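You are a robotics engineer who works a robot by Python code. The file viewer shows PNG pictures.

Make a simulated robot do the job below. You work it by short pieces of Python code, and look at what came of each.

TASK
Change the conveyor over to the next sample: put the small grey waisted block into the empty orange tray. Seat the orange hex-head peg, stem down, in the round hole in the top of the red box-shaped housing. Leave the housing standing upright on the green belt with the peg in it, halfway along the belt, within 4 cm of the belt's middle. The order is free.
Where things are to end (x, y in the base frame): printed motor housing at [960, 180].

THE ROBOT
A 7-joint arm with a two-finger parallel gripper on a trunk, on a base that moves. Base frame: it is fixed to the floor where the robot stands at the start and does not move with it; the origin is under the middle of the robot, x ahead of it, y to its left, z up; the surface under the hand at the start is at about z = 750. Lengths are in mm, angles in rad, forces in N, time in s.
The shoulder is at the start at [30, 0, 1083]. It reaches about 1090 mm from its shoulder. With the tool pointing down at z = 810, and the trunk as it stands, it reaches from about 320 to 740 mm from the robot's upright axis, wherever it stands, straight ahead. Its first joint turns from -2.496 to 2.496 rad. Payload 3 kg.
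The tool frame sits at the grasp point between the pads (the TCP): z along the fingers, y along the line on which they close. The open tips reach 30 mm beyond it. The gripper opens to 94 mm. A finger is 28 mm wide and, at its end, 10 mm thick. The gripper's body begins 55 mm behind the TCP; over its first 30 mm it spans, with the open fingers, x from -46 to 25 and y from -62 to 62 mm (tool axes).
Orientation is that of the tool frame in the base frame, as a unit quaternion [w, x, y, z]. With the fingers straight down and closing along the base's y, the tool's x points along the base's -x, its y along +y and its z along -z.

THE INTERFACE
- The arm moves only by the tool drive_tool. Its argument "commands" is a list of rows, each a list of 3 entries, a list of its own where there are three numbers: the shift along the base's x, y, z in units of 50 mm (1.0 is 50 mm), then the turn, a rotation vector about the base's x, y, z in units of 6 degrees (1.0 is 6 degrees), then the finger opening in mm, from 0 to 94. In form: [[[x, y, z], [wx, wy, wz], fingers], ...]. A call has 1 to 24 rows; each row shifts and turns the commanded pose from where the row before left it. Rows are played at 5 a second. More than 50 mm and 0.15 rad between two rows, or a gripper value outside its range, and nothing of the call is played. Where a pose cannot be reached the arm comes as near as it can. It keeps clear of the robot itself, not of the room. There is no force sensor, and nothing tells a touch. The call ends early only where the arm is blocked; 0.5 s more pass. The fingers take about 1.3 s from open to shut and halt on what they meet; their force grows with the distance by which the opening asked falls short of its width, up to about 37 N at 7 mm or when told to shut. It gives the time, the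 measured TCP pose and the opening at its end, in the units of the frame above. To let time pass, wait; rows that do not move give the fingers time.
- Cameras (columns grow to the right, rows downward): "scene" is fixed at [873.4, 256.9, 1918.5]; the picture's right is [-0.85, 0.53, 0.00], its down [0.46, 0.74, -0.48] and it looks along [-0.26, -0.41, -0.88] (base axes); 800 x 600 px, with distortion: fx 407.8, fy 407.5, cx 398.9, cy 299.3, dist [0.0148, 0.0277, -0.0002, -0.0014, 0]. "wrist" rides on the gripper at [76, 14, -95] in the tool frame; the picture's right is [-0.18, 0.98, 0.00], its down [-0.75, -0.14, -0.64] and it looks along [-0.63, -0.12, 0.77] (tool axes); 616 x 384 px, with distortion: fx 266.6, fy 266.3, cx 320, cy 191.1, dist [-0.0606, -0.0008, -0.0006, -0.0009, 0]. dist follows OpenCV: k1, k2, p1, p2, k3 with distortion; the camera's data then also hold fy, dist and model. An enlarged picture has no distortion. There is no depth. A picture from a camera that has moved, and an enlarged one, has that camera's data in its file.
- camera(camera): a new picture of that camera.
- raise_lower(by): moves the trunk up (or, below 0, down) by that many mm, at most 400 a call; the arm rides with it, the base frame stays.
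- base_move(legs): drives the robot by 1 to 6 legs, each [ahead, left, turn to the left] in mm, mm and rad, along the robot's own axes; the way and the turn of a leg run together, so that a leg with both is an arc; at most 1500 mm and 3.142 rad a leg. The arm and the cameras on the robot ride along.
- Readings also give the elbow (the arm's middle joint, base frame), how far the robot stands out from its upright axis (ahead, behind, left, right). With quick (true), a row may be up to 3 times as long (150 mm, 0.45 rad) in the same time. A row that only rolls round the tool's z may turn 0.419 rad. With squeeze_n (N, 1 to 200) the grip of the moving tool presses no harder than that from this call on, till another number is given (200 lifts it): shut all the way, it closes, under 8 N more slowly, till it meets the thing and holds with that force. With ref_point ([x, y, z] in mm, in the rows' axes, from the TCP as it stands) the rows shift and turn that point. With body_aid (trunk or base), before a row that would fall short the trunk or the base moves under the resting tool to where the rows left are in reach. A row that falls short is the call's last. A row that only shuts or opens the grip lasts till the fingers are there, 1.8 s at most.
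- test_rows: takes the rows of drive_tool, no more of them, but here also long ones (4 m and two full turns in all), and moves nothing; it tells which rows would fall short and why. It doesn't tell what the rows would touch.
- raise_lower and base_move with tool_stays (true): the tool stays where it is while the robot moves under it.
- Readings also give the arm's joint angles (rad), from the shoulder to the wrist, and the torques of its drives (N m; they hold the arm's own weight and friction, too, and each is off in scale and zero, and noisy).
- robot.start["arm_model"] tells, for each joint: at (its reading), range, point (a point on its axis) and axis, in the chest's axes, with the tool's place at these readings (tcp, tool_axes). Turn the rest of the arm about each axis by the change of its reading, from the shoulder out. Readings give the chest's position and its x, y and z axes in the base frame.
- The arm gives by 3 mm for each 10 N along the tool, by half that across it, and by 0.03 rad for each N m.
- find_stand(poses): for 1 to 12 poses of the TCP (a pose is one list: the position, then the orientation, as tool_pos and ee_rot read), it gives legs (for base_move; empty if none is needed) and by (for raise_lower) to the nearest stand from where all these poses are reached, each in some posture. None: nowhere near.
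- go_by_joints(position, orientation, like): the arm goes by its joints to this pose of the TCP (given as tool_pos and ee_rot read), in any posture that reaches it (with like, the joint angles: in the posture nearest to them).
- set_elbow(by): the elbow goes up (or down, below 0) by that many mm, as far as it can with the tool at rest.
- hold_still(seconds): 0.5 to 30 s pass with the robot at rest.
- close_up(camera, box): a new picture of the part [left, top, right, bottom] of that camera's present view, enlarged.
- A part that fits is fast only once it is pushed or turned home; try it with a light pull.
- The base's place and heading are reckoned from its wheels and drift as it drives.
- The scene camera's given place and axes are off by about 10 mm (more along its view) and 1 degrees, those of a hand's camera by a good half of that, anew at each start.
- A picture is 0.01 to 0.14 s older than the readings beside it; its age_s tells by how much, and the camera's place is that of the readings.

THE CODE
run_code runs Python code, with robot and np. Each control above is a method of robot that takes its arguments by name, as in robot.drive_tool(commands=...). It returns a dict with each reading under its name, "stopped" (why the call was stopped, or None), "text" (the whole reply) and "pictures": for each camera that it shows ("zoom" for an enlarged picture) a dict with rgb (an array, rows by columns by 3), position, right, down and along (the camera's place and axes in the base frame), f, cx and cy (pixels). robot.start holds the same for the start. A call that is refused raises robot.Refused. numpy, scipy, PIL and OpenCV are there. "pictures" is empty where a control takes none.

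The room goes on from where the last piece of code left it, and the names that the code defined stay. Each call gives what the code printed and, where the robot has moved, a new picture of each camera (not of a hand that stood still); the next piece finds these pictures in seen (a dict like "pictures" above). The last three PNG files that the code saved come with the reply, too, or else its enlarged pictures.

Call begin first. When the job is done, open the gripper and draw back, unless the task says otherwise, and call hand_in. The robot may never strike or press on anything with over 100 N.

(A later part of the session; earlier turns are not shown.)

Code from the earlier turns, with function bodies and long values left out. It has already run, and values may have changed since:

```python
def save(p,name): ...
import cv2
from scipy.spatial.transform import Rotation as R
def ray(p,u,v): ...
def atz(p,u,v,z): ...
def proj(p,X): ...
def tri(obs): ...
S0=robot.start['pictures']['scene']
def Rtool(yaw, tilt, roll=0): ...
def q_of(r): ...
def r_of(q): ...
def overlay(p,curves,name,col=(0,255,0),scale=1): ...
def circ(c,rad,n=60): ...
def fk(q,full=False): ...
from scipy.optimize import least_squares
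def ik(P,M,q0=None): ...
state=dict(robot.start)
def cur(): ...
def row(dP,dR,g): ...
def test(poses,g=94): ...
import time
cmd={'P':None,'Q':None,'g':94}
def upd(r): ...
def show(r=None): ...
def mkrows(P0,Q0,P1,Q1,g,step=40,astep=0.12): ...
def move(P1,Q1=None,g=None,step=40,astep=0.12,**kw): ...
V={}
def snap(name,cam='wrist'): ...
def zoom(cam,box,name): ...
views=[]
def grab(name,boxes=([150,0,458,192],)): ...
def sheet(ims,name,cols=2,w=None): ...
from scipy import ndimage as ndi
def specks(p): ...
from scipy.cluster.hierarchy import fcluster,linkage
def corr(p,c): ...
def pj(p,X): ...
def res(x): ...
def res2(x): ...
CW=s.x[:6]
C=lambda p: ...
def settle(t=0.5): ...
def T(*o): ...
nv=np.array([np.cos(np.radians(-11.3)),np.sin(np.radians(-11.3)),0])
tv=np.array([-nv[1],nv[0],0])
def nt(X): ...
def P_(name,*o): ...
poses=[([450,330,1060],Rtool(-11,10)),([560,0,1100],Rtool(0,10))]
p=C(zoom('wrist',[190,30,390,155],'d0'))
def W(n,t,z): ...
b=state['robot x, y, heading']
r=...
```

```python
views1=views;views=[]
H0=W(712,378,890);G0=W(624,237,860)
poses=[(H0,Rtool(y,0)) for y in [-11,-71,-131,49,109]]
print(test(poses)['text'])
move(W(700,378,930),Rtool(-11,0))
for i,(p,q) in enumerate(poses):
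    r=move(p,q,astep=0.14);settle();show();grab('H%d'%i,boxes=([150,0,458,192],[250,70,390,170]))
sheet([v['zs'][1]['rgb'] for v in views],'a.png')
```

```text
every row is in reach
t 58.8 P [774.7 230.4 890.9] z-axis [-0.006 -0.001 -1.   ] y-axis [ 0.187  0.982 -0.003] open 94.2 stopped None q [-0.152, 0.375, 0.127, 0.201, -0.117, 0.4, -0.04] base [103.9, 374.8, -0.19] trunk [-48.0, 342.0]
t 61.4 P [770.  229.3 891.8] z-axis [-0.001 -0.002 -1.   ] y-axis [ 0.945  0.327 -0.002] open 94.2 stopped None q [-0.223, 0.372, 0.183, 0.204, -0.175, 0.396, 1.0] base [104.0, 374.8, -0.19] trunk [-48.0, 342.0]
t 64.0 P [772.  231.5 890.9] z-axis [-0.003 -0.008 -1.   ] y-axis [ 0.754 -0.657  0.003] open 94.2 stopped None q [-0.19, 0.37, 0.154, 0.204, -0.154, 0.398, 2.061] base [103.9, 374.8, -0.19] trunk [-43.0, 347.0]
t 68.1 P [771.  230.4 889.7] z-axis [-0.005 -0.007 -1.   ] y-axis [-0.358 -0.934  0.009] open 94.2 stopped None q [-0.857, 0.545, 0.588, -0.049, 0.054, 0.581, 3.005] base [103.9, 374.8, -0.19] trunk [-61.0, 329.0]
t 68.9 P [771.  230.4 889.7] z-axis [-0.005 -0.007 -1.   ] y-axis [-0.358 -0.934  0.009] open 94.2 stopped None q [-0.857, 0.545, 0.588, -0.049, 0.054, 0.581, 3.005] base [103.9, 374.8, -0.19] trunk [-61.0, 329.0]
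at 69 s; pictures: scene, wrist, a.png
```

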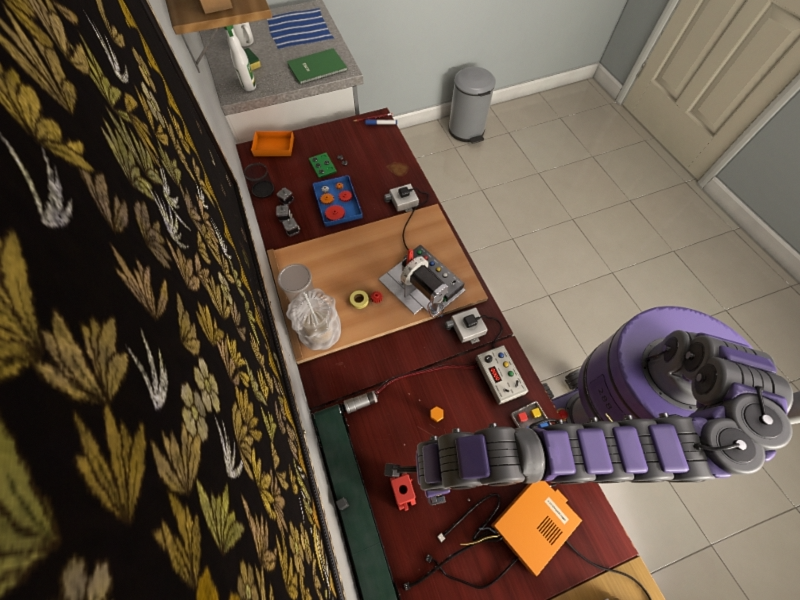

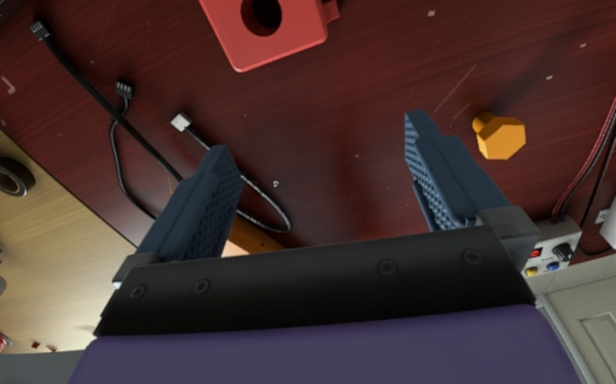

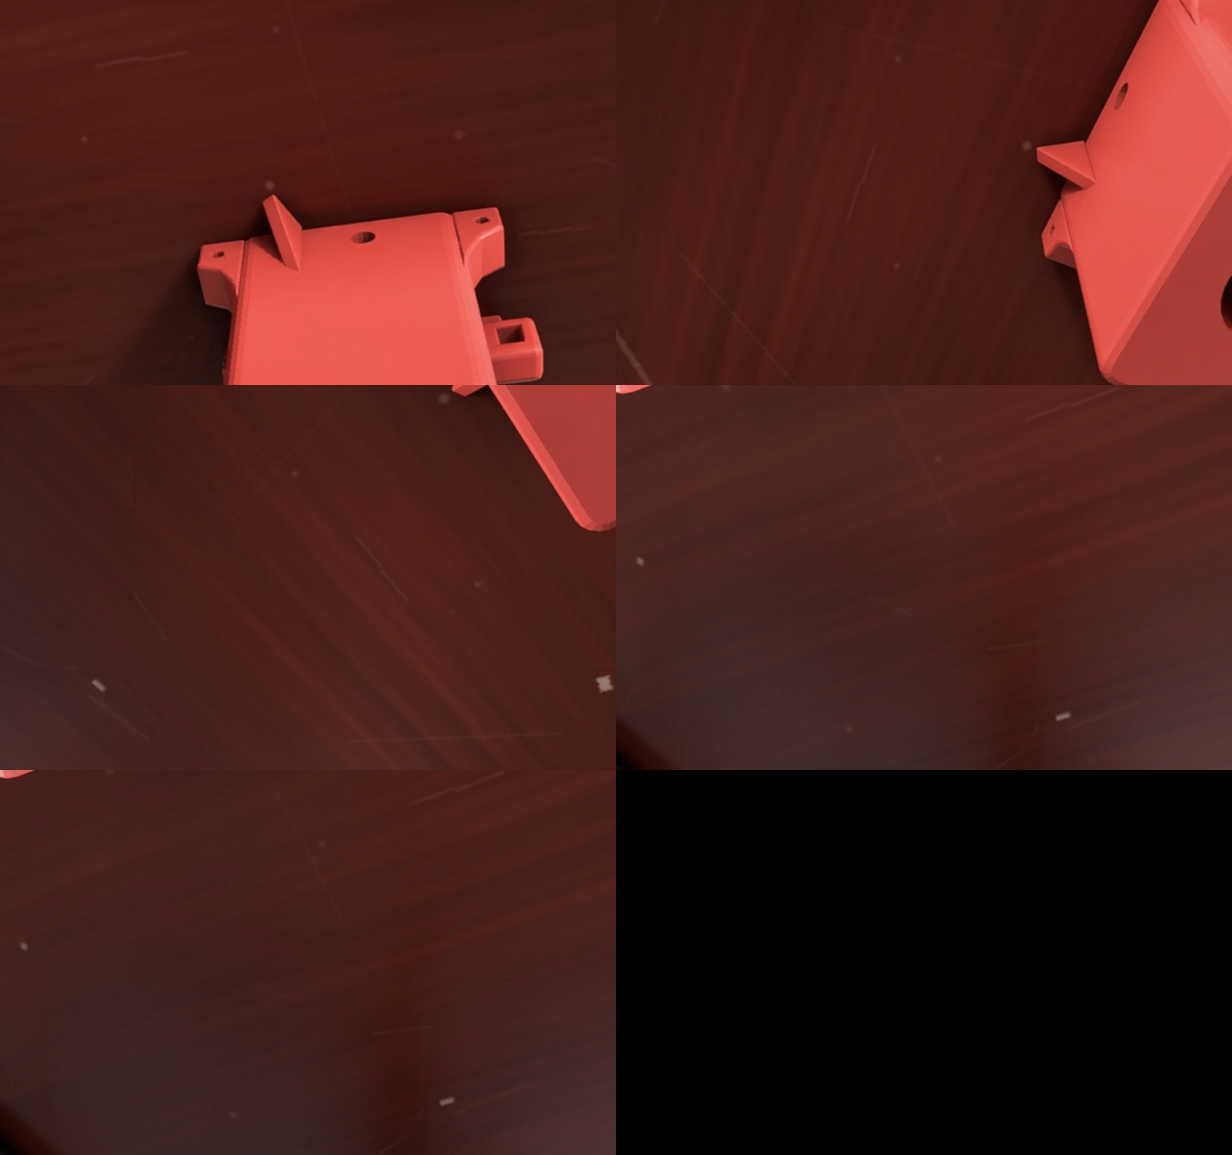

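```python
print(r['text']);print(r.keys())
sheet([v['full']['rgb'] for v in views[:4]],'b.png')
P,Q=cur()
r=move(P+[0,0,50],Q);show()
for y in [-140,-75,-11]:
    r=move(W(700,378,940),Rtool(y,0),astep=0.14);show()
zoom('scene',[330,390,490,530],'s2')
```

```text
t: 68.4
tool_pos: [771.0, 230.4, 889.7]
ee_rot: [0.004, 0.983, -0.182, -0.002]
opening: 94.2
joint angles: [-0.857, 0.545, 0.588, -0.049, 0.054, 0.581, 3.005]
joint torques: [-0.22, -11.61, 0.85, -4.7, 0.01, -0.01, 0.01]
elbow: [566.1, 341.7, 1150.7]
out of reach, approached as far as the arm can: row 1 (row 1: joint 7 at its end (1 is at the shoulder); short by 1.0 mm and 0.122 rad)
joints allow a turn about the tool's z of: [0.0, -5.934]
trunk travel left (down, up): [-61.0, 329.0]
robot x, y, heading: [103.9, 374.8, -0.19]
stands out: [782.0, 297.0, 267.0, 271.0]
chest position: [108.4, 373.6, 1052.0]
chest axes: [[0.9813, -0.1927, -0.003], [0.1927, 0.9813, -0.0013], [0.0032, 0.0006, 1.0]]
dict_keys(['stopped', 'text', 't', 'tool_pos', 'ee_rot', 'opening', 'joint angles', 'joint torques', 'elbow', 'out of reach, approached as far as the arm can', "joints allow a turn about the tool's z of", 'trunk travel left (down, up)', 'robot x, y, heading', 'stands out', 'chest position', 'chest axes', 'pictures'])
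t 69.8 P [771.1 231.2 940.4] z-axis [-0.006 -0.009 -1.   ] y-axis [-0.358 -0.934  0.011] open 94.2 stopped None q [-0.846, 0.534, 0.579, -0.077, 0.026, 0.62, 3.009] base [103.9, 374.8, -0.19] trunk [-53.0, 337.0]
t 71.8 P [760.5 233.9 941.1] z-axis [ 0.  0. -1.] y-axis [ 0.643 -0.766  0.   ] open 94.2 stopped None q [-0.916, 0.539, 0.627, -0.079, 0.049, 0.623, 1.927] base [104.0, 374.8, -0.19] trunk [-71.0, 319.0]
t 74.1 P [759.9 232.8 939.5] z-axis [-0.005  0.004 -1.   ] y-axis [ 0.966  0.259 -0.004] open 94.2 stopped None q [-0.899, 0.562, 0.628, -0.098, 0.119, 0.642, 0.798] base [104.0, 374.8, -0.19] trunk [-71.0, 319.0]
t 76.0 P [761.2 234.6 941.2] z-axis [ 0.002 -0.004 -1.   ] y-axis [ 0.187  0.982 -0.004] open 94.2 stopped None q [-0.899, 0.597, 0.646, -0.127, 0.232, 0.668, -0.291] base [103.9, 374.8, -0.19] trunk [-71.0, 319.0]
at 76 s; pictures: scene, wrist, b.png, s2.png
```

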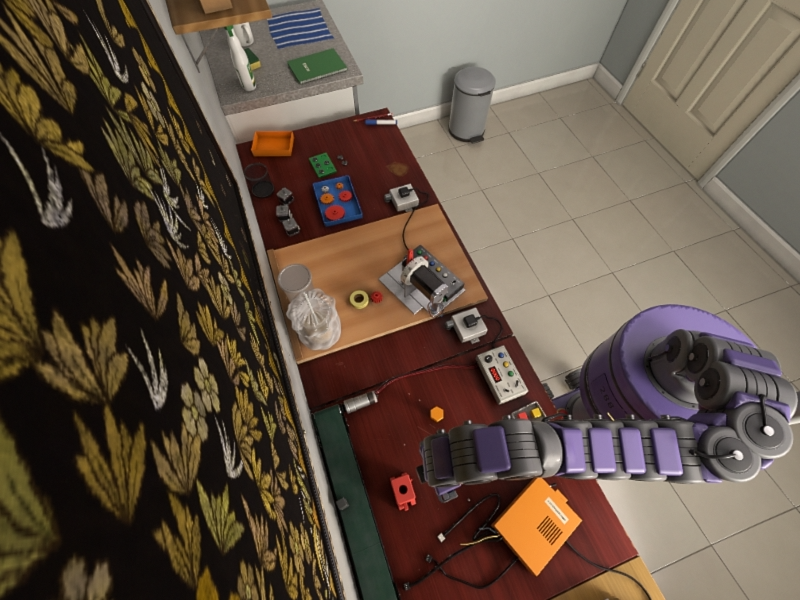

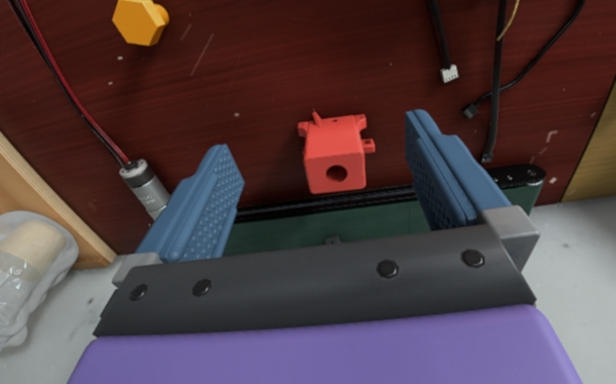

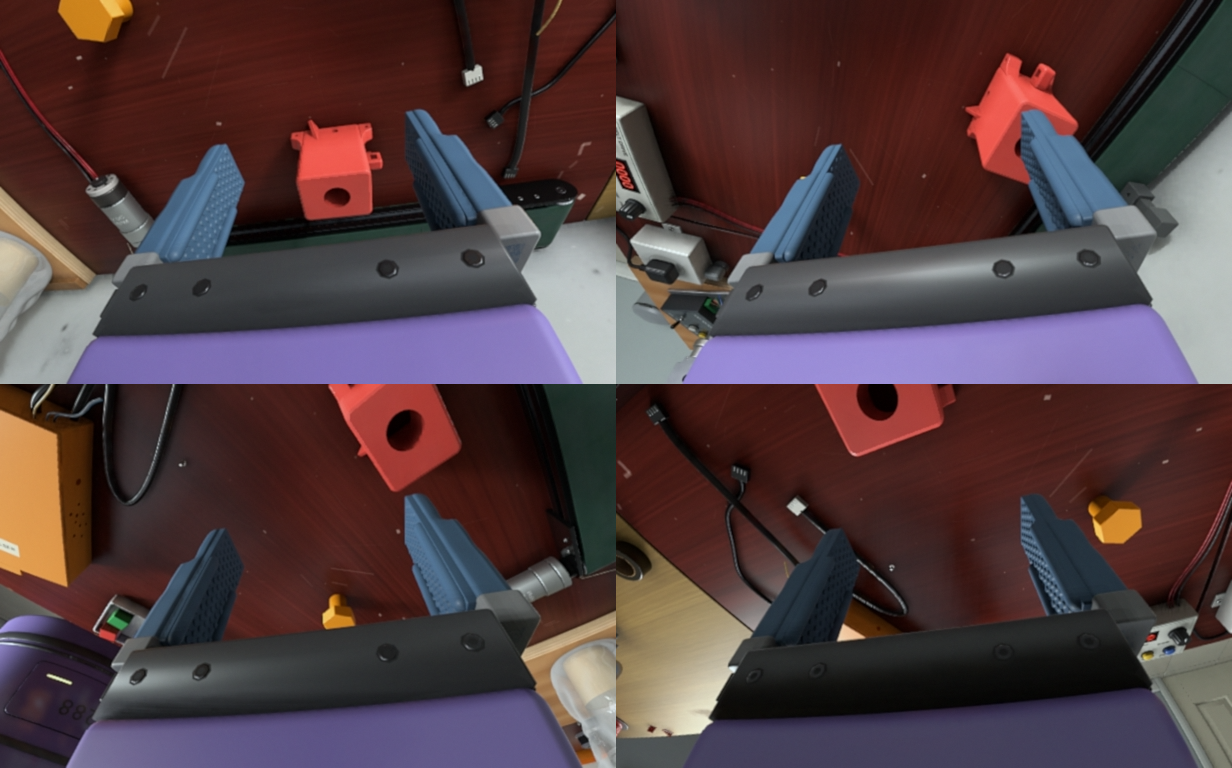

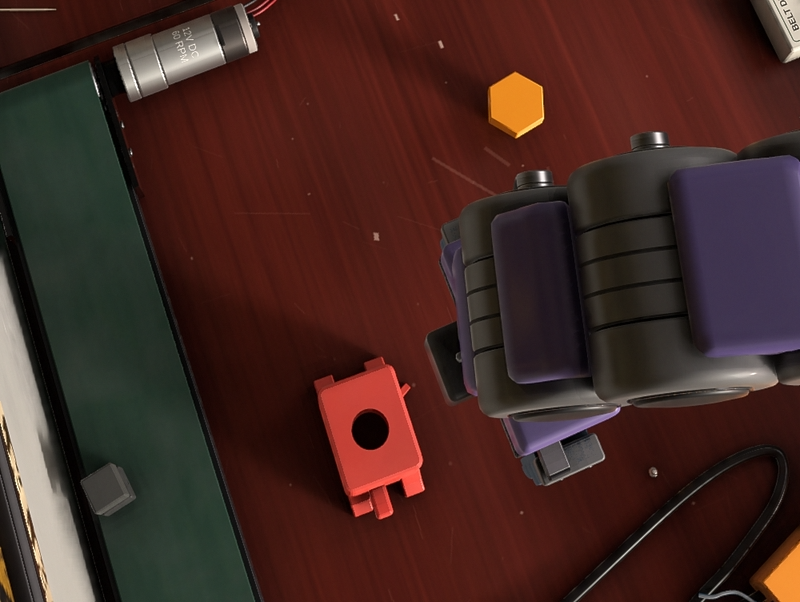

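```python
FS='out of reach, approached as far as the arm can'
def move(P1,Q1=None,g=None,step=40,astep=0.12,**kw):
    P0,Q0=cur()
    if Q1 is None: Q1=Q0
    if g is None: g=cmd['g']
    cmd['g']=g
    assert (Q1*Q0.inv()).magnitude()<2.4
    rows=mkrows(P0,Q0,P1,Q1,g,step,astep)
    for i in range(0,len(rows),24):
        r=upd(robot.drive_tool(commands=rows[i:i+24],**kw))
        if r['stopped'] or r.get(FS): print(r['text']);raise RuntimeError('short')
    return r
move(W(640,378,1030),Rtool(-11,10));show()
r=upd(robot.go_by_joints(position=list(map(float,W(620,380,1050))),orientation=q_of(Rtool(-11,20)),like=[0,0.2,0,0.4,0,0.15,0]));show()
poses=[(W(680,300,1150),Rtool(-11,60)),(W(700,200,1200),Rtool(-11,75,-90))]
print(test(poses)['text'])
for p,q in poses: move(p,q);show()
```

```text
t 79.0 P [ 699.4  244.8 1031.8] z-axis [ 0.165 -0.03  -0.986] y-axis [0.194 0.981 0.002] open 94.2 stopped None q [-0.733, 0.134, 0.606, 0.262, -1.105, 0.407, 0.251] base [103.9, 374.8, -0.19] trunk [-63.0, 327.0]
t 82.7 P [ 682.8  252.3 1050. ] z-axis [ 0.336 -0.067 -0.94 ] y-axis [ 0.194  0.981 -0.   ] open 94.2 stopped None q [0.007, 0.15, 0.016, 0.438, -0.031, 0.197, -0.003] base [103.9, 374.8, -0.19] trunk [-63.0, 327.0]
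every row is in reach
t 84.3 P [ 728.2  158.1 1151.6] z-axis [ 0.851 -0.167 -0.498] y-axis [ 0.192  0.981 -0.002] open 94.2 stopped None q [0.141, 0.098, 0.161, 0.511, -0.201, -0.073, -0.188] base [103.9, 374.7, -0.19] trunk [-55.0, 335.0]
t 87.6 P [ 721.8   60.7 1198.3] z-axis [ 0.946 -0.188 -0.264] y-axis [-0.258  0.056 -0.964] open 94.2 stopped None q [0.578, 0.108, -0.202, 0.497, -0.724, -0.269, -0.723] base [104.0, 374.8, -0.19] trunk [-47.0, 343.0]
at 88 s; pictures: scene, wrist
```

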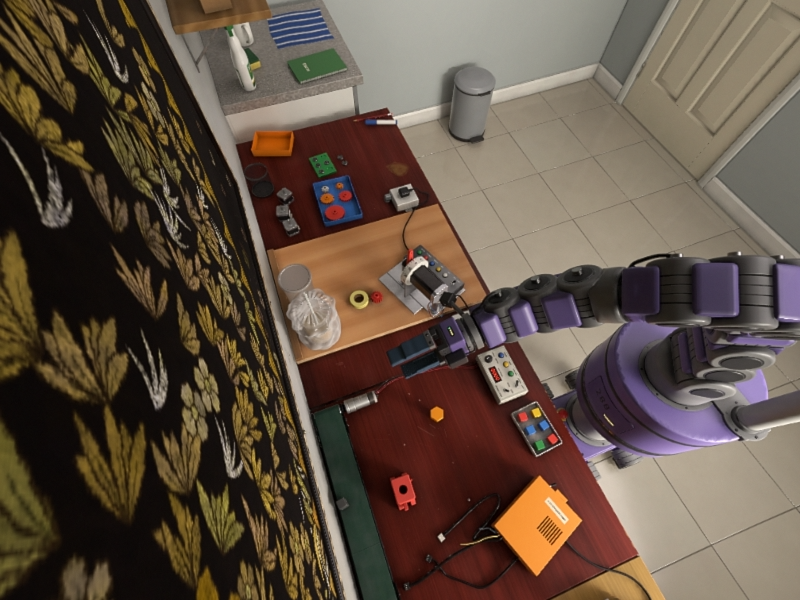

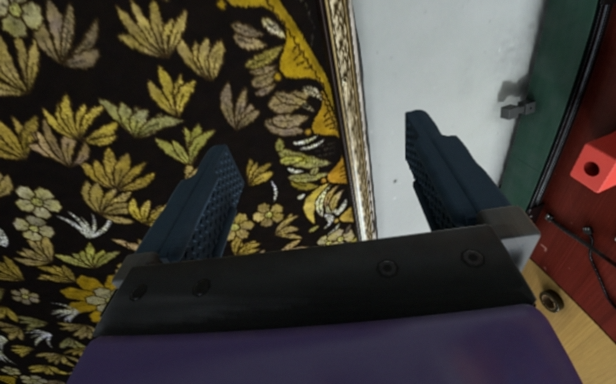

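```python
P=W(700,170,1200)
y=P+np.array([-50,10,0])-S0['position'];y/=np.linalg.norm(y)
z=nv-(nv@y)*y;z/=np.linalg.norm(z);x=np.cross(y,z)
Q=R.from_matrix(np.array([x,y,z]).T)
print(test([(P,Q)])['text']);move(P,Q);settle();show()
P,Q=cur()
u,v=proj(S0,P+Q.apply([0,0,-70]))
p=zoom('scene',[int(u-85),int(v-70),int(u+85),int(v+58)],'prof')
tp=lambda *a:P+Q.apply(a)
p2=dict(p);p2['rgb']=np.clip(255*(np.asarray(p['rgb'])/255.)**0.55,0,255)
overlay(p2,[[tp(a,0,-200),tp(a,0,50)] for a in range(-100,101,50)]+[[tp(-100,0,a),tp(100,0,a)] for a in range(-200,51,50)],'a.png',scale=1.5)
```

```text
every row is in reach
t 89.1 P [ 720.7   29.8 1200.6] z-axis [ 0.949 -0.251 -0.192] y-axis [-0.262 -0.287 -0.921] open 94.2 stopped None q [0.693, 0.11, -0.353, 0.492, -0.499, -0.316, -0.976] base [104.0, 374.8, -0.19] trunk [-47.0, 343.0]
at 89 s; pictures: scene, wrist, prof.png, a.png
```

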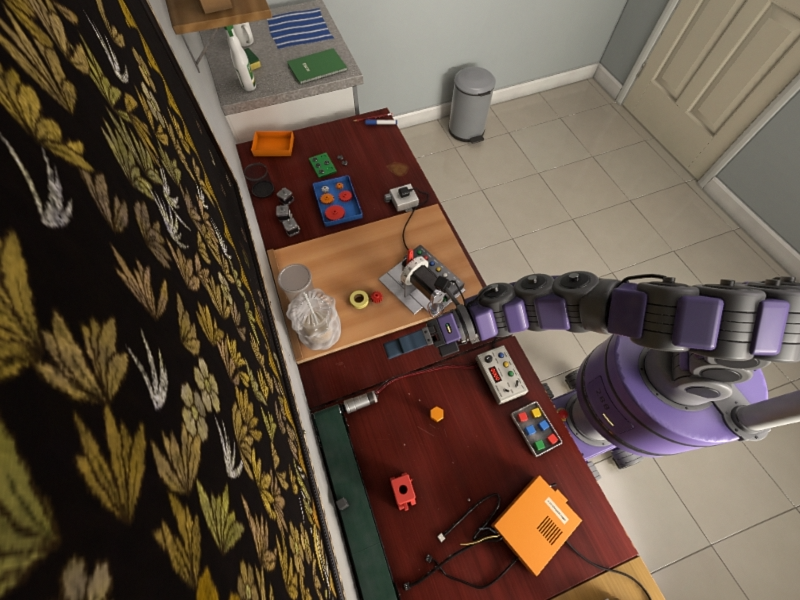

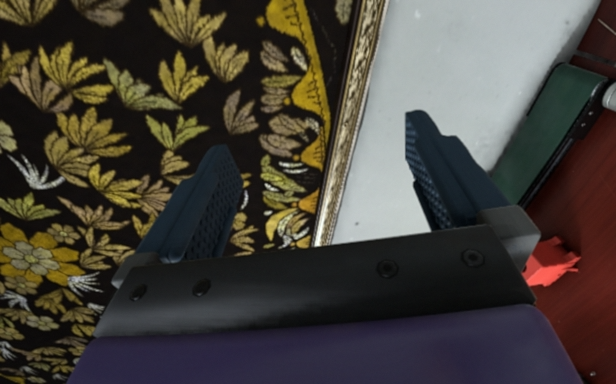

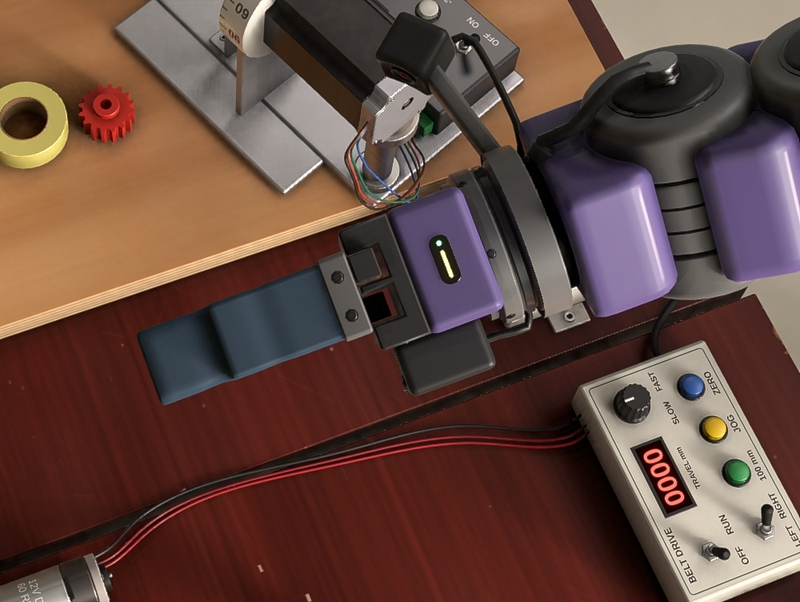

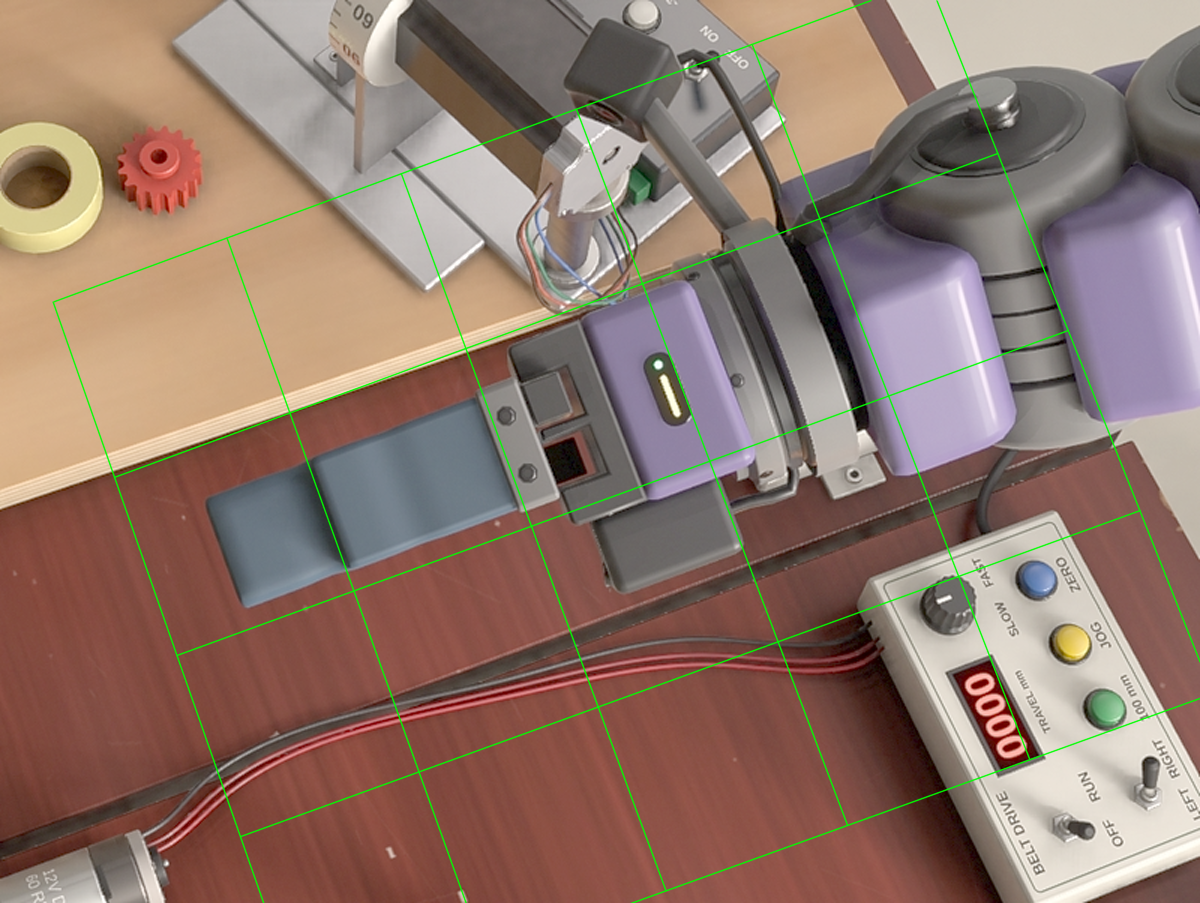

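```python
viewsH=views[:4];views=[]
move(W(680,260,1100),Rtool(-11,50));show()
move(W(624,237,950),Rtool(-11,10));show()
G0=W(624,237,865)
poses=[(G0,Rtool(y,0)) for y in [-11,-66,-121,-40,44,99,20]]+[(W(600,237,850),Rtool(-11,20)),(W(590,237,840),Rtool(-11,35))]
print(test(poses)['text'])
for i,(p,q) in enumerate(poses):
    r=move(p,q,astep=0.14);settle();show();grab('G%d'%i,boxes=([150,0,458,192],[250,70,390,170]))
sheet([v['zs'][1]['rgb'] for v in views],'a.png',cols=3)
```

```text
t 92.9 P [ 715.1  120.9 1099.3] z-axis [ 0.748 -0.146 -0.647] y-axis [0.192 0.981 0.001] open 94.2 stopped None q [0.171, 0.126, 0.197, 0.475, -0.14, 0.009, -0.342] base [104.0, 374.8, -0.19] trunk [-47.0, 343.0]
t 94.5 P [659.7 110.4 951.9] z-axis [ 0.173 -0.028 -0.984] y-axis [0.187 0.982 0.005] open 94.2 stopped None q [0.197, 0.239, 0.091, 0.375, -0.11, 0.251, -0.262] base [104.1, 374.7, -0.19] trunk [-47.0, 343.0]
every row is in reach
t 96.0 P [657.4 112.2 864.7] z-axis [-0.009 -0.007 -1.   ] y-axis [ 0.193  0.981 -0.009] open 94.2 stopped None q [0.188, 0.319, 0.065, 0.328, -0.105, 0.29, -0.225] base [104.0, 374.8, -0.19] trunk [-47.0, 343.0]
t 98.2 P [659. 107. 862.] z-axis [ 0.001 -0.003 -1.   ] y-axis [ 0.911  0.413 -0.001] open 94.2 stopped None q [0.276, 0.321, -0.01, 0.328, 0.014, 0.286, 0.684] base [104.0, 374.8, -0.19] trunk [-47.0, 343.0]
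t 100.6 P [659.  110.6 865.6] z-axis [ 0.003 -0.001 -1.   ] y-axis [ 0.856 -0.516  0.003] open 94.2 stopped None q [0.361, 0.318, -0.093, 0.33, 0.14, 0.288, 1.62] base [104.0, 374.8, -0.19] trunk [-47.0, 343.0]
t 103.7 P [656.3 110.  865.9] z-axis [ 0.008 -0.001 -1.   ] y-axis [0.646 0.763 0.005] open 94.2 stopped None q [0.229, 0.316, 0.035, 0.335, -0.049, 0.281, 0.257] base [104.0, 374.8, -0.19] trunk [-47.0, 343.0]
t 106.8 P [658.6 110.8 864.2] z-axis [-0.003 -0.003 -1.   ] y-axis [-0.698  0.716 -0.   ] open 94.2 stopped None q [0.096, 0.318, 0.152, 0.323, -0.23, 0.295, -1.164] base [103.9, 374.8, -0.19] trunk [-47.0, 343.0]
t 109.2 P [660.4 109.6 864.2] z-axis [ 0.003  0.003 -1.   ] y-axis [-0.989 -0.148 -0.003] open 94.2 stopped None q [0.03, 0.318, 0.216, 0.316, -0.309, 0.302, -2.11] base [104.0, 374.8, -0.19] trunk [-47.0, 343.0]
t 112.2 P [656.3 109.5 866.4] z-axis [-0.004 -0.001 -1.   ] y-axis [-0.348  0.937  0.001] open 94.2 stopped None q [0.131, 0.316, 0.122, 0.328, -0.188, 0.293, -0.759] base [103.9, 374.8, -0.19] trunk [-47.0, 343.0]
t 114.0 P [635.4 116.6 849.2] z-axis [ 0.342 -0.063 -0.938] y-axis [0.191 0.982 0.004] open 94.2 stopped None q [0.25, 0.264, 0.117, 0.473, -0.07, 0.04, -0.375] base [103.9, 374.8, -0.19] trunk [-47.0, 343.0]
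t 116.0 P [625.  116.1 839.5] z-axis [ 0.559 -0.108 -0.822] y-axis [0.191 0.982 0.001] open 94.2 stopped None q [0.302, 0.258, 0.215, 0.545, -0.201, -0.119, -0.483] base [103.9, 374.8, -0.19] trunk [-47.0, 343.0]
at 116 s; pictures: scene, wrist, a.png
```

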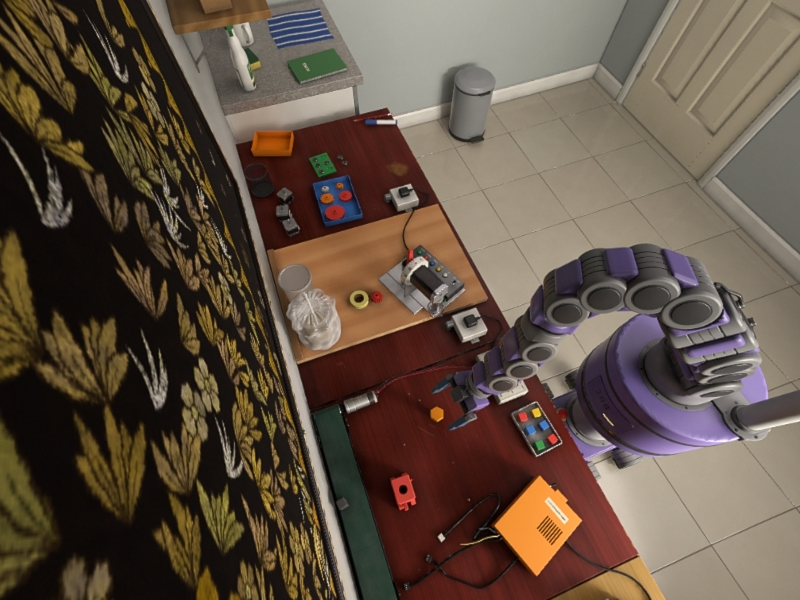

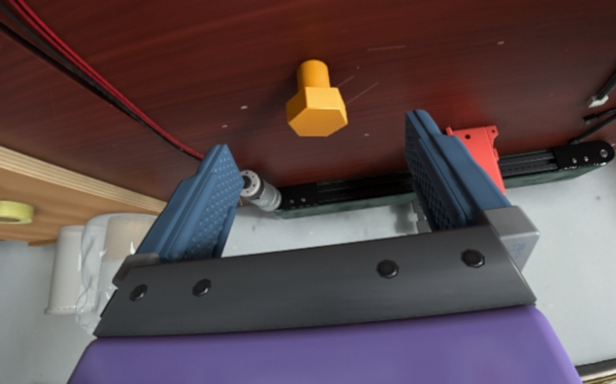

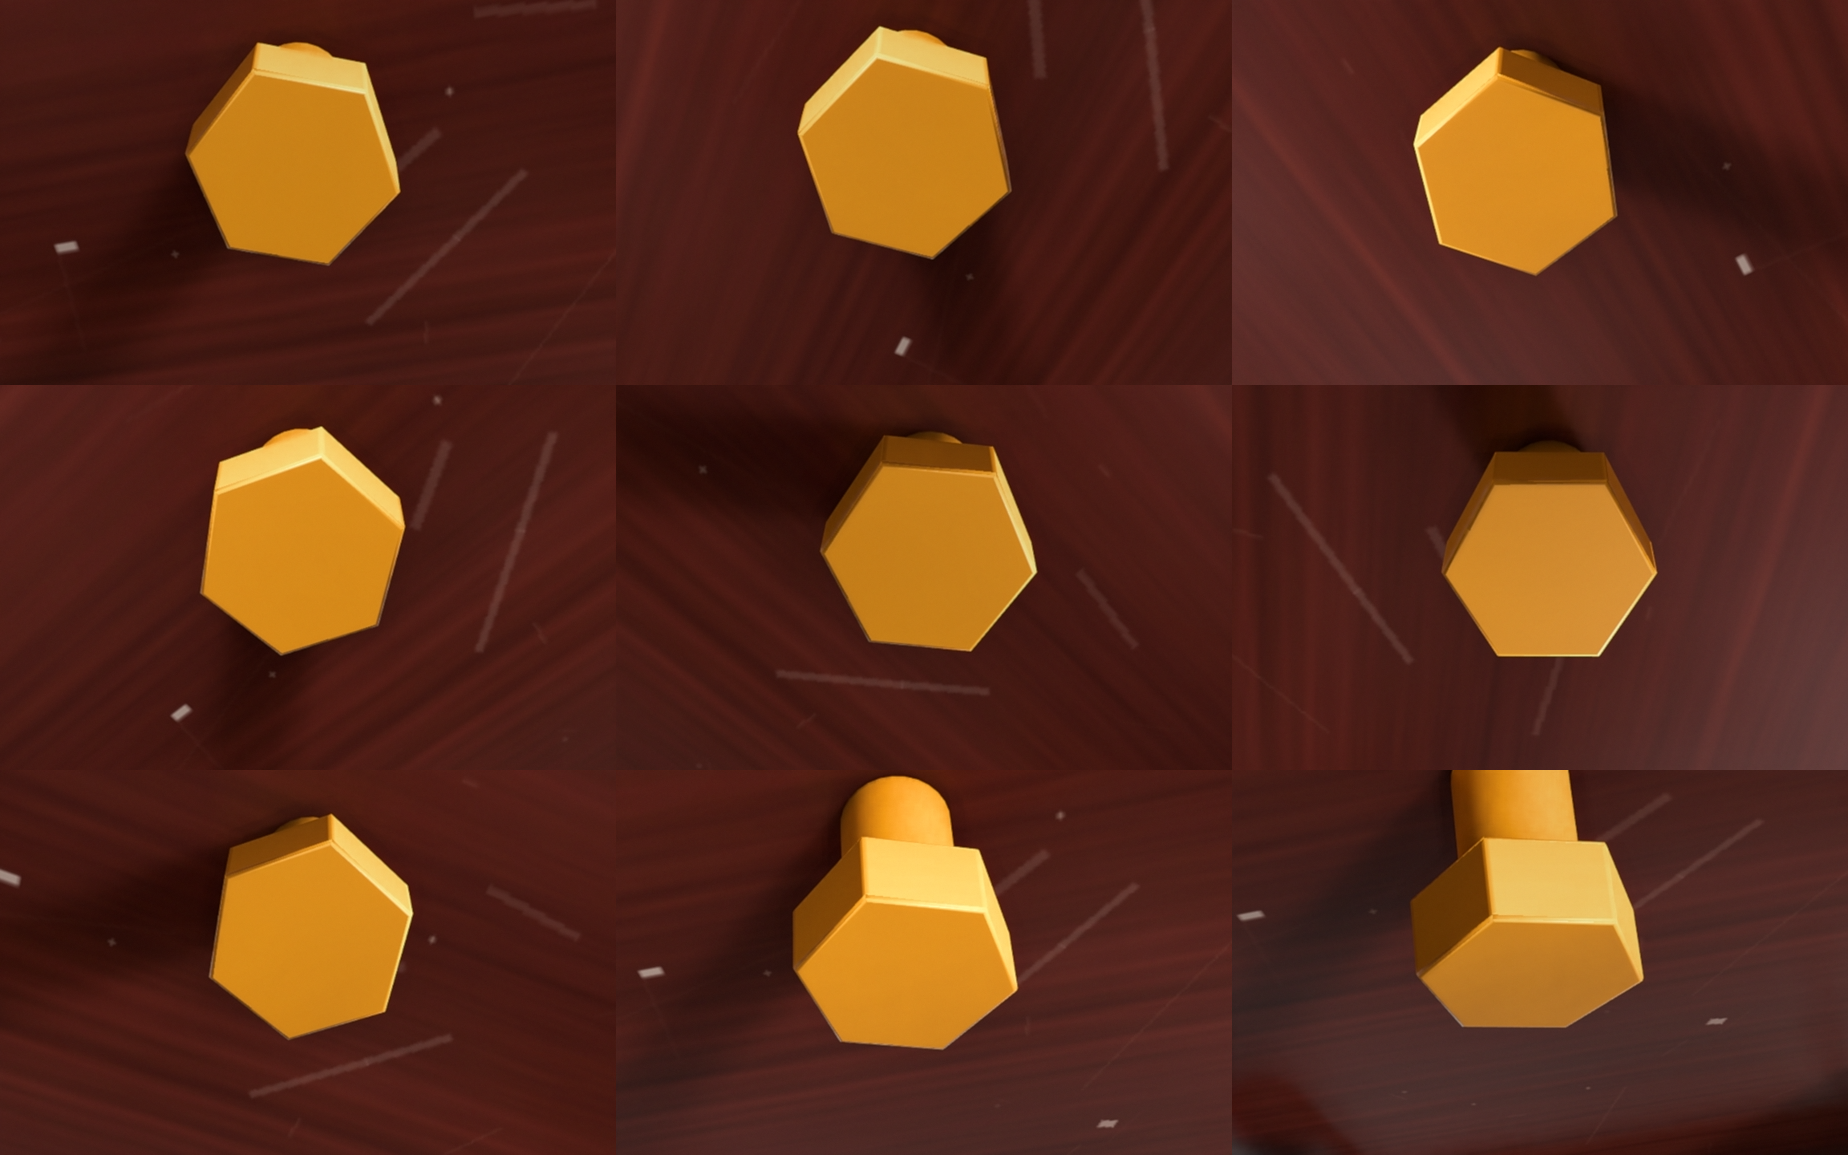

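```python
viewsG=views
from scipy.spatial import ConvexHull
def orange_contour(p,nmax=120):
    im=np.asarray(p['rgb']).astype(float)
    s=im[...,1]-1.2*im[...,2]
    m=(s>22)&(im[...,0]>90)&(im[...,1]>0.40*im[...,0])
    m=ndi.binary_fill_holes(ndi.binary_closing(m,iterations=2))
    lab,n=ndi.label(m);m=lab==(1+np.argmax(np.bincount(lab.ravel())[1:]))
    c=max(cv2.findContours(m.astype(np.uint8),cv2.RETR_EXTERNAL,cv2.CHAIN_APPROX_NONE)[0],key=len)[:,0].astype(float)
    sm=ndi.gaussian_filter1d(c,3,axis=0,mode='wrap');tg=np.roll(sm,-1,0)-np.roll(sm,1,0);tg/=np.linalg.norm(tg,axis=1)[:,None];nr=np.c_[tg[:,1],-tg[:,0]]
    out=[];ts=np.linspace(-3,3,25);g=ndi.gaussian_filter(im[...,0]*0.5+im[...,1],0.7)
    for i in np.linspace(0,len(c)-1,nmax).astype(int):
        if not(5<c[i,0]<im.shape[1]-6 and 5<c[i,1]<im.shape[0]-6): continue
        pts=sm[i]+ts[:,None]*nr[i];v=ndi.map_coordinates(g,[pts[:,1],pts[:,0]],order=1);d=np.abs(np.gradient(v))**2
        out.append(sm[i]+nr[i]*(d@ts/d.sum()))
    return np.array(out)
def sd(U,pts):
    eq=ConvexHull(U).equations;return (pts@eq[:,:2].T+eq[:,2]).max(1)
def pegpts(x,y,zb,a,Rh,H,hh,rs,ch=0.5):
    an=a+np.arange(6)*np.pi/3;cs=np.c_[np.cos(an),np.sin(an)]
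    head=np.r_[np.c_[cs*(Rh-ch),np.full(6,H)],np.c_[cs*Rh,np.full(6,H-ch)],np.c_[cs*Rh,np.full(6,H-hh+ch)],np.c_[cs*(Rh-ch),np.full(6,H-hh)]]
    an=np.arange(48)*np.pi/24;cs=np.c_[np.cos(an),np.sin(an)]*rs
    stem=np.r_[np.c_[cs,np.zeros(48)],np.c_[cs,np.full(48,H-hh)]]
    return head+[x,y,zb],stem+[x,y,zb]
cont=[(k,1,orange_contour(v['zs'][1])) for k,v in enumerate(viewsG)]+[(8,0,orange_contour(viewsG[8]['zs'][0]))]
allv=viewsG+viewsH
obs=[]
for k,v in enumerate(allv):
    p=v['zs'][0]
    for u,w in specks(p): obs.append((k,u,w,atz(C(p),u,w,751)))
XY=np.array([o[3][:2] for o in obs]);cl=fcluster(linkage(XY,'average'),5,'distance')
tr2=[]
for c in set(cl):
    oo=[obs[i] for i in np.where(cl==c)[0]];ks=[o[0] for o in oo]
    if len(set(ks))>=2 and len(set(ks))==len(ks) and np.std([o[3] for o in oo],0).max()<1.6:
        tr2.append(oo);print(ks,np.mean([o[3] for o in oo],0),np.std([o[3] for o in oo],0))
def jit(p,v,d):
    Rj=R.from_rotvec(d[:3]).as_matrix();o=dict(p)
    o['position']=v['P']+Rj@(p['position']-v['P'])+d[3:]
    for k in('right','down','along'):o[k]=Rj@p[k]
    return o
nV=len(allv)
def res3(x):
    c=x[:6];zt=x[6];pg=x[7:14];J=x[14:14+6*nV].reshape(-1,6);pts=x[14+6*nV:].reshape(-1,2);o=[]
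    cams=[jit(corr(v['zs'][0],c),v,J[k]) for k,v in enumerate(allv)]
    for X,t in zip(pts,tr2):
        for k,u,w,_ in t: o+=list((pj(cams[k],[X[0],X[1],zt])-[u,w])/0.4)
    hd,st=pegpts(pg[0],pg[1],zt,*pg[2:])
    for k,j,cc in cont:
        cam=jit(corr(allv[k]['zs'][j],c),allv[k],J[k])
        o+=list(np.minimum(sd(pj(cam,hd),cc),sd(pj(cam,st),cc))/1.5)
    return np.r_[o,c[:3]/0.01,c[3:]/5,(J/[.0015,.0015,.0015,.3,.3,.3]).ravel()]
x0=np.r_[CW,751,659,110,0,19.6,42,13,10,np.zeros(6*nV),np.concatenate([np.mean([o[3][:2] for o in t],0) for t in tr2])]
t0=time.time()
s=least_squares(res3,x0,loss='soft_l1',x_scale='jac',max_nfev=15);print(time.time()-t0)
print(s.x[:14],np.sqrt(np.mean(s.fun**2)));J=s.jac;print(np.sqrt(np.diag(np.linalg.inv(J.T@J)))[:14]);print(np.degrees(s.x[:3]))
print((s.x[14:14+6*nV].reshape(-1,6)*[1000,1000,1000,1,1,1]).round(2))
```

```text
[9, 10, 11] [799.119 212.175 751.   ] [0.673 0.765 0.   ]
[10, 11, 12] [804.362 260.533 751.   ] [0.354 0.85  0.   ]
[9, 11, 12] [782.15  304.934 751.   ] [0.821 0.965 0.   ]
[1, 3, 4, 6, 8] [684.824  14.97  751.   ] [1.066 0.996 0.   ]
[4, 10, 11, 12] [685.697 235.031 751.   ] [0.35  1.058 0.   ]
[1, 2, 4] [564.069 136.919 751.   ] [0.736 0.983 0.   ]
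[6, 8] [654.586 153.015 751.   ] [1.426 1.134 0.   ]
[0, 1, 2, 3, 6, 7, 8, 9, 12] [667.169 140.823 751.   ] [1.158 1.438 0.   ]
[2, 5] [669.361 104.51  751.   ] [0.558 0.134 0.   ]
[4, 5, 6] [646.766 107.667 751.   ] [0.69  1.349 0.   ]
[0, 1, 2, 3, 6, 7, 8] [669.425  46.851 751.   ] [1.001 1.008 0.   ]
[0, 1, 2, 3, 4, 5, 6, 7] [680.961  70.122 751.   ] [0.929 0.863 0.   ]
[1, 5, 7, 8, 9, 10, 11] [772.111 127.278 751.   ] [1.473 1.394 0.   ]
12.161706447601318
[ -0.005  -0.003  -0.005   1.298   2.686  -5.223 750.737 657.601 110.58
  -0.034  19.737  40.985  15.257  10.41 ] 1.3293795314391672
[0.002 0.003 0.003 0.634 1.08  1.356 1.48  0.321 0.326 0.004 0.077 0.201
 0.109 0.062]
[-0.277 -0.151 -0.304]
[[-2.39 -1.36 -0.44  0.5  -0.67  0.21]
 [-0.04 -0.77 -0.08  2.25  0.07  0.14]
 [-3.51 -4.21 -0.18  1.18 -1.15  0.56]
 [-3.6  -4.09 -0.77  1.09 -0.96  1.41]
 [-3.33 -0.15 -1.33  0.59 -0.23  0.48]
 [-7.99  0.31  0.21  0.07 -1.2  -0.44]
 [-1.66  3.85 -0.27  0.01 -0.35  0.12]
 [-2.81 -0.68 -1.21  0.35 -0.8  -0.08]
 [ 2.86 -1.54  2.21  1.31  0.27  0.36]
 [ 2.15 -1.71  0.63  0.4   0.78  0.25]
 [ 4.38  0.53 -0.53 -0.18  0.79 -0.13]
 [-0.18 -1.05  0.71  0.16 -0.26 -0.68]
 [ 2.92 -0.48 -0.33 -0.05  0.62 -0.31]]
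at 116 s; pictures: none, as the robot has not moved
```

```python
CW=s.x[:6];PG=s.x[7:14];ZT=s.x[6]
Hh,e=tri([(C(viewsH[0]['full']),337,196),(C(viewsH[2]['full']),405,430-384),(C(viewsH[3]['full']),877-616,399-384)]);print(Hh,nt(Hh),e)
views=[]
hn,ht,_=nt(Hh)
poses=[(W(hn-15,ht,885),Rtool(-11,15)),(W(hn-15,ht+10,885),Rtool(-56,10)),(W(hn-20,ht-10,885),Rtool(34,10)),(W(hn-40,ht,900),Rtool(-11,30)),(W(hn-10,ht,930),Rtool(-11,5))]
print(test([(W(650,300,930),Rtool(-11,20))]+poses)['text'])
move(W(620,260,920),Rtool(-11,25));move(W(730,ht,930),Rtool(-11,15))
for i,(p,q) in enumerate(poses):
    r=move(p,q,astep=0.14);settle();show()
    f=robot.camera(camera='wrist')['pictures']['wrist'];u,v=proj(C(f),Hh);u=int(u);v=max(int(v),50)
    grab('K%d'%i,boxes=([150,0,458,192],[u-80,v-50,u+80,v+50]))
viewsK=views
sheet([v['zs'][1]['rgb'] for v in views],'a.png',cols=2)
```

```text
[838.944 222.432 826.683] [779.1 382.5 826.7] [0.5838113842331476, 0.3007775683048364, 0.3699110254031693]
every row is in reach
t 120.6 P [824.  225.2 886.3] z-axis [ 0.259 -0.042 -0.965] y-axis [0.186 0.983 0.007] open 94.2 stopped None q [0.108, 0.367, -0.077, 0.241, 0.093, 0.271, -0.023] base [104.0, 374.8, -0.19] trunk [-47.0, 343.0]
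t 122.7 P [825.2 236.1 883.9] z-axis [ 0.093 -0.147 -0.985] y-axis [ 0.83   0.558 -0.004] open 94.2 stopped None q [0.07, 0.407, -0.093, 0.166, -0.082, 0.38, 0.925] base [104.0, 374.8, -0.19] trunk [-47.0, 343.0]
t 126.7 P [817.9 216.8 884.6] z-axis [ 0.142  0.095 -0.985] y-axis [-0.555  0.832  0.   ] open 94.2 stopped None q [0.337, 0.407, -0.19, 0.157, 0.271, 0.384, -0.848] base [103.9, 374.8, -0.19] trunk [-47.0, 343.0]
t 129.6 P [798.6 230.1 900.7] z-axis [ 0.489 -0.092 -0.868] y-axis [ 0.184  0.983 -0.001] open 94.2 stopped None q [0.162, 0.293, -0.155, 0.374, 0.557, 0.084, -0.38] base [104.0, 374.8, -0.19] trunk [-47.0, 343.0]
t 131.3 P [829.  224.4 931. ] z-axis [ 0.089 -0.015 -0.996] y-axis [0.189 0.982 0.003] open 94.2 stopped None q [0.368, 0.419, -0.244, 0.087, 0.141, 0.468, 0.084] base [104.0, 374.8, -0.19] trunk [-47.0, 343.0]
at 131 s; pictures: scene, wrist, a.png
```

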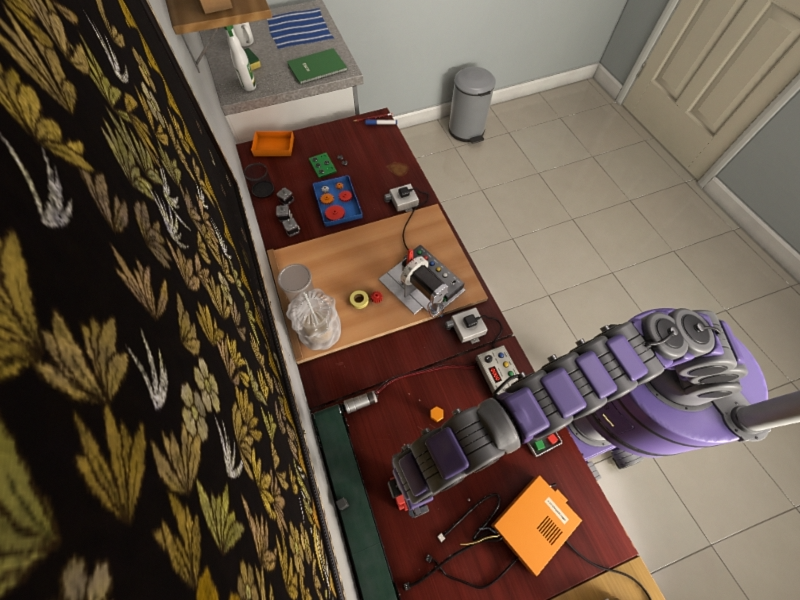

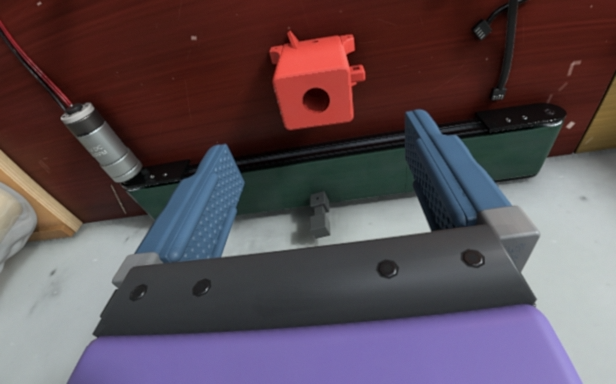

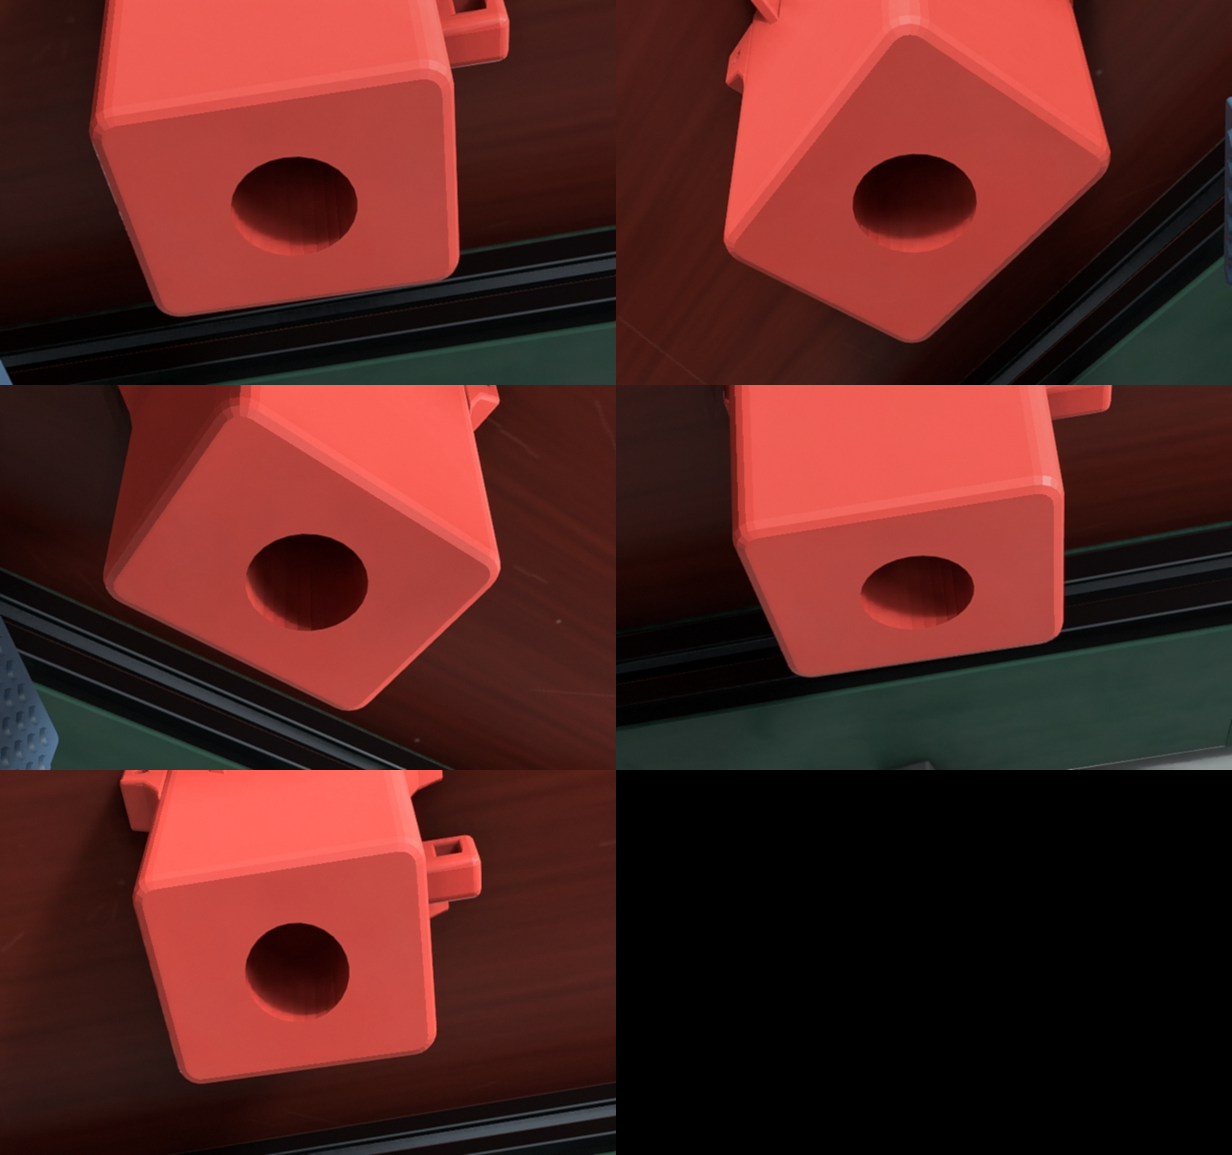

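```python
def edges(p,U,w=6,closed=True,ch=None,sign=0,mn=1.0):
    im=np.asarray(p['rgb']).astype(float);g=ndi.gaussian_filter(im[...,0] if ch is None else im@np.array(ch),0.8)
    tg=(np.roll(U,-1,0)-np.roll(U,1,0)) if closed else np.gradient(U,axis=0)
    tg/=np.linalg.norm(tg,axis=1)[:,None];nr=np.c_[tg[:,1],-tg[:,0]]
    if closed and np.mean(np.sum(nr*(U-U.mean(0)),1))<0: nr=-nr
    ts=np.arange(-w,w+.01,0.25);out=[]
    for u,n in zip(U,nr):
        pts=u+ts[:,None]*n
        if pts.min()<1 or pts[:,0].max()>im.shape[1]-2 or pts[:,1].max()>im.shape[0]-2: continue
        d=np.gradient(ndi.map_coordinates(g,[pts[:,1],pts[:,0]],order=1))*4
        d=ndi.gaussian_filter1d(np.abs(d) if sign==0 else d*sign,2);i=np.argmax(d)
        if d[i]>mn and 0<i<len(ts)-1: out.append(u+n*ts[i])
    return np.array(out)
def atzs(p,U,z):
    d=((U[:,0]-p['cx'])/p['f'])[:,None]*p['right']+((U[:,1]-p['cy'])/p['f'])[:,None]*p['down']+p['along']
    return p['position']+d*((z-p['position'][2])/d[:,2])[:,None]
def fitcirc(X,c0,r0):
    s=least_squares(lambda x:np.linalg.norm(X[:,:2]-x[:2],axis=1)-x[2],[c0[0],c0[1],r0],loss='cauchy',f_scale=0.15);return s.x,np.median(np.abs(s.fun))
def findhole(p,c,z,r0=10.8):
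    c=np.array(c[:2]);r_=r0
    for w in (14,6,3):
        E=edges(p,pj(p,np.array(circ([c[0],c[1],z],r_,73))[:-1]),w=w)
        x,e=fitcirc(atzs(p,E,z),c,r_);c=x[:2];r_=x[2]
    return x,e,E
rr=[]
for v in viewsK:
    p=C(v['zs'][1]);x,e,E=findhole(p,Hh,826.7);print(x,e);rr.append((p,*pj(p,[x[0],x[1],826.7])))
print(tri(rr))
p=C(viewsK[4]['zs'][1])
for n,u,v in [('FR',146,891),('FL',415,848),('BL',431,1046),('BR',192,1083),('outer R mid',155,985),('outer L mid',429,950)]: print(n,nt(atz(p,u,v-770,826.7)))
for n,o in [('lug top outer front',[(C(viewsK[4]['zs'][1]),477,869-770),(C(viewsK[0]['zs'][1]),505,27)]),('lug top outer back',[(C(viewsK[4]['zs'][1]),478,896-770),(C(viewsK[0]['zs'][1]),505,56)])]:
    X,e=tri(o);print(n,nt(X),e)
X,e=tri([(C(V['z3b']),562,150),(C(V['h1h']),437,480-385)]);print(nt(X),e)
```

```text
[839.358 219.532  10.091] 0.1001924929816207
[837.462 220.891   9.907] 0.12413791856845613
[839.899 222.353  10.999] 0.017863105410828695
[841.029 220.028  11.104] 0.058881292000839025
[838.928 219.754  10.917] 0.03630885853118482
(array([837.446, 221.018, 829.169]), [0.771980918034286, 1.4559258065273717, 0.6670539753762975, 0.3031237719526591, 0.8349376710783001])
FR [757.3 353.9 826.7]
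FL [758.7 406.9 826.7]
BL [801.7 406.1 826.7]
BR [801.1 351.5 826.7]
outer R mid [776.6 350.1 826.7]
outer L mid [779.4 407.7 826.7]
lug top outer front [783.7 423.  781.2] [0.27080057878534175, 0.2708005787854016]
lug top outer back [790.3 422.9 781. ] [0.25238859273969066, 0.2523885927396764]
[716.  414.9 773.4] [1.9251393533058667, 1.9251393533055803]
at 131 s; pictures: none, as the robot has not moved
```

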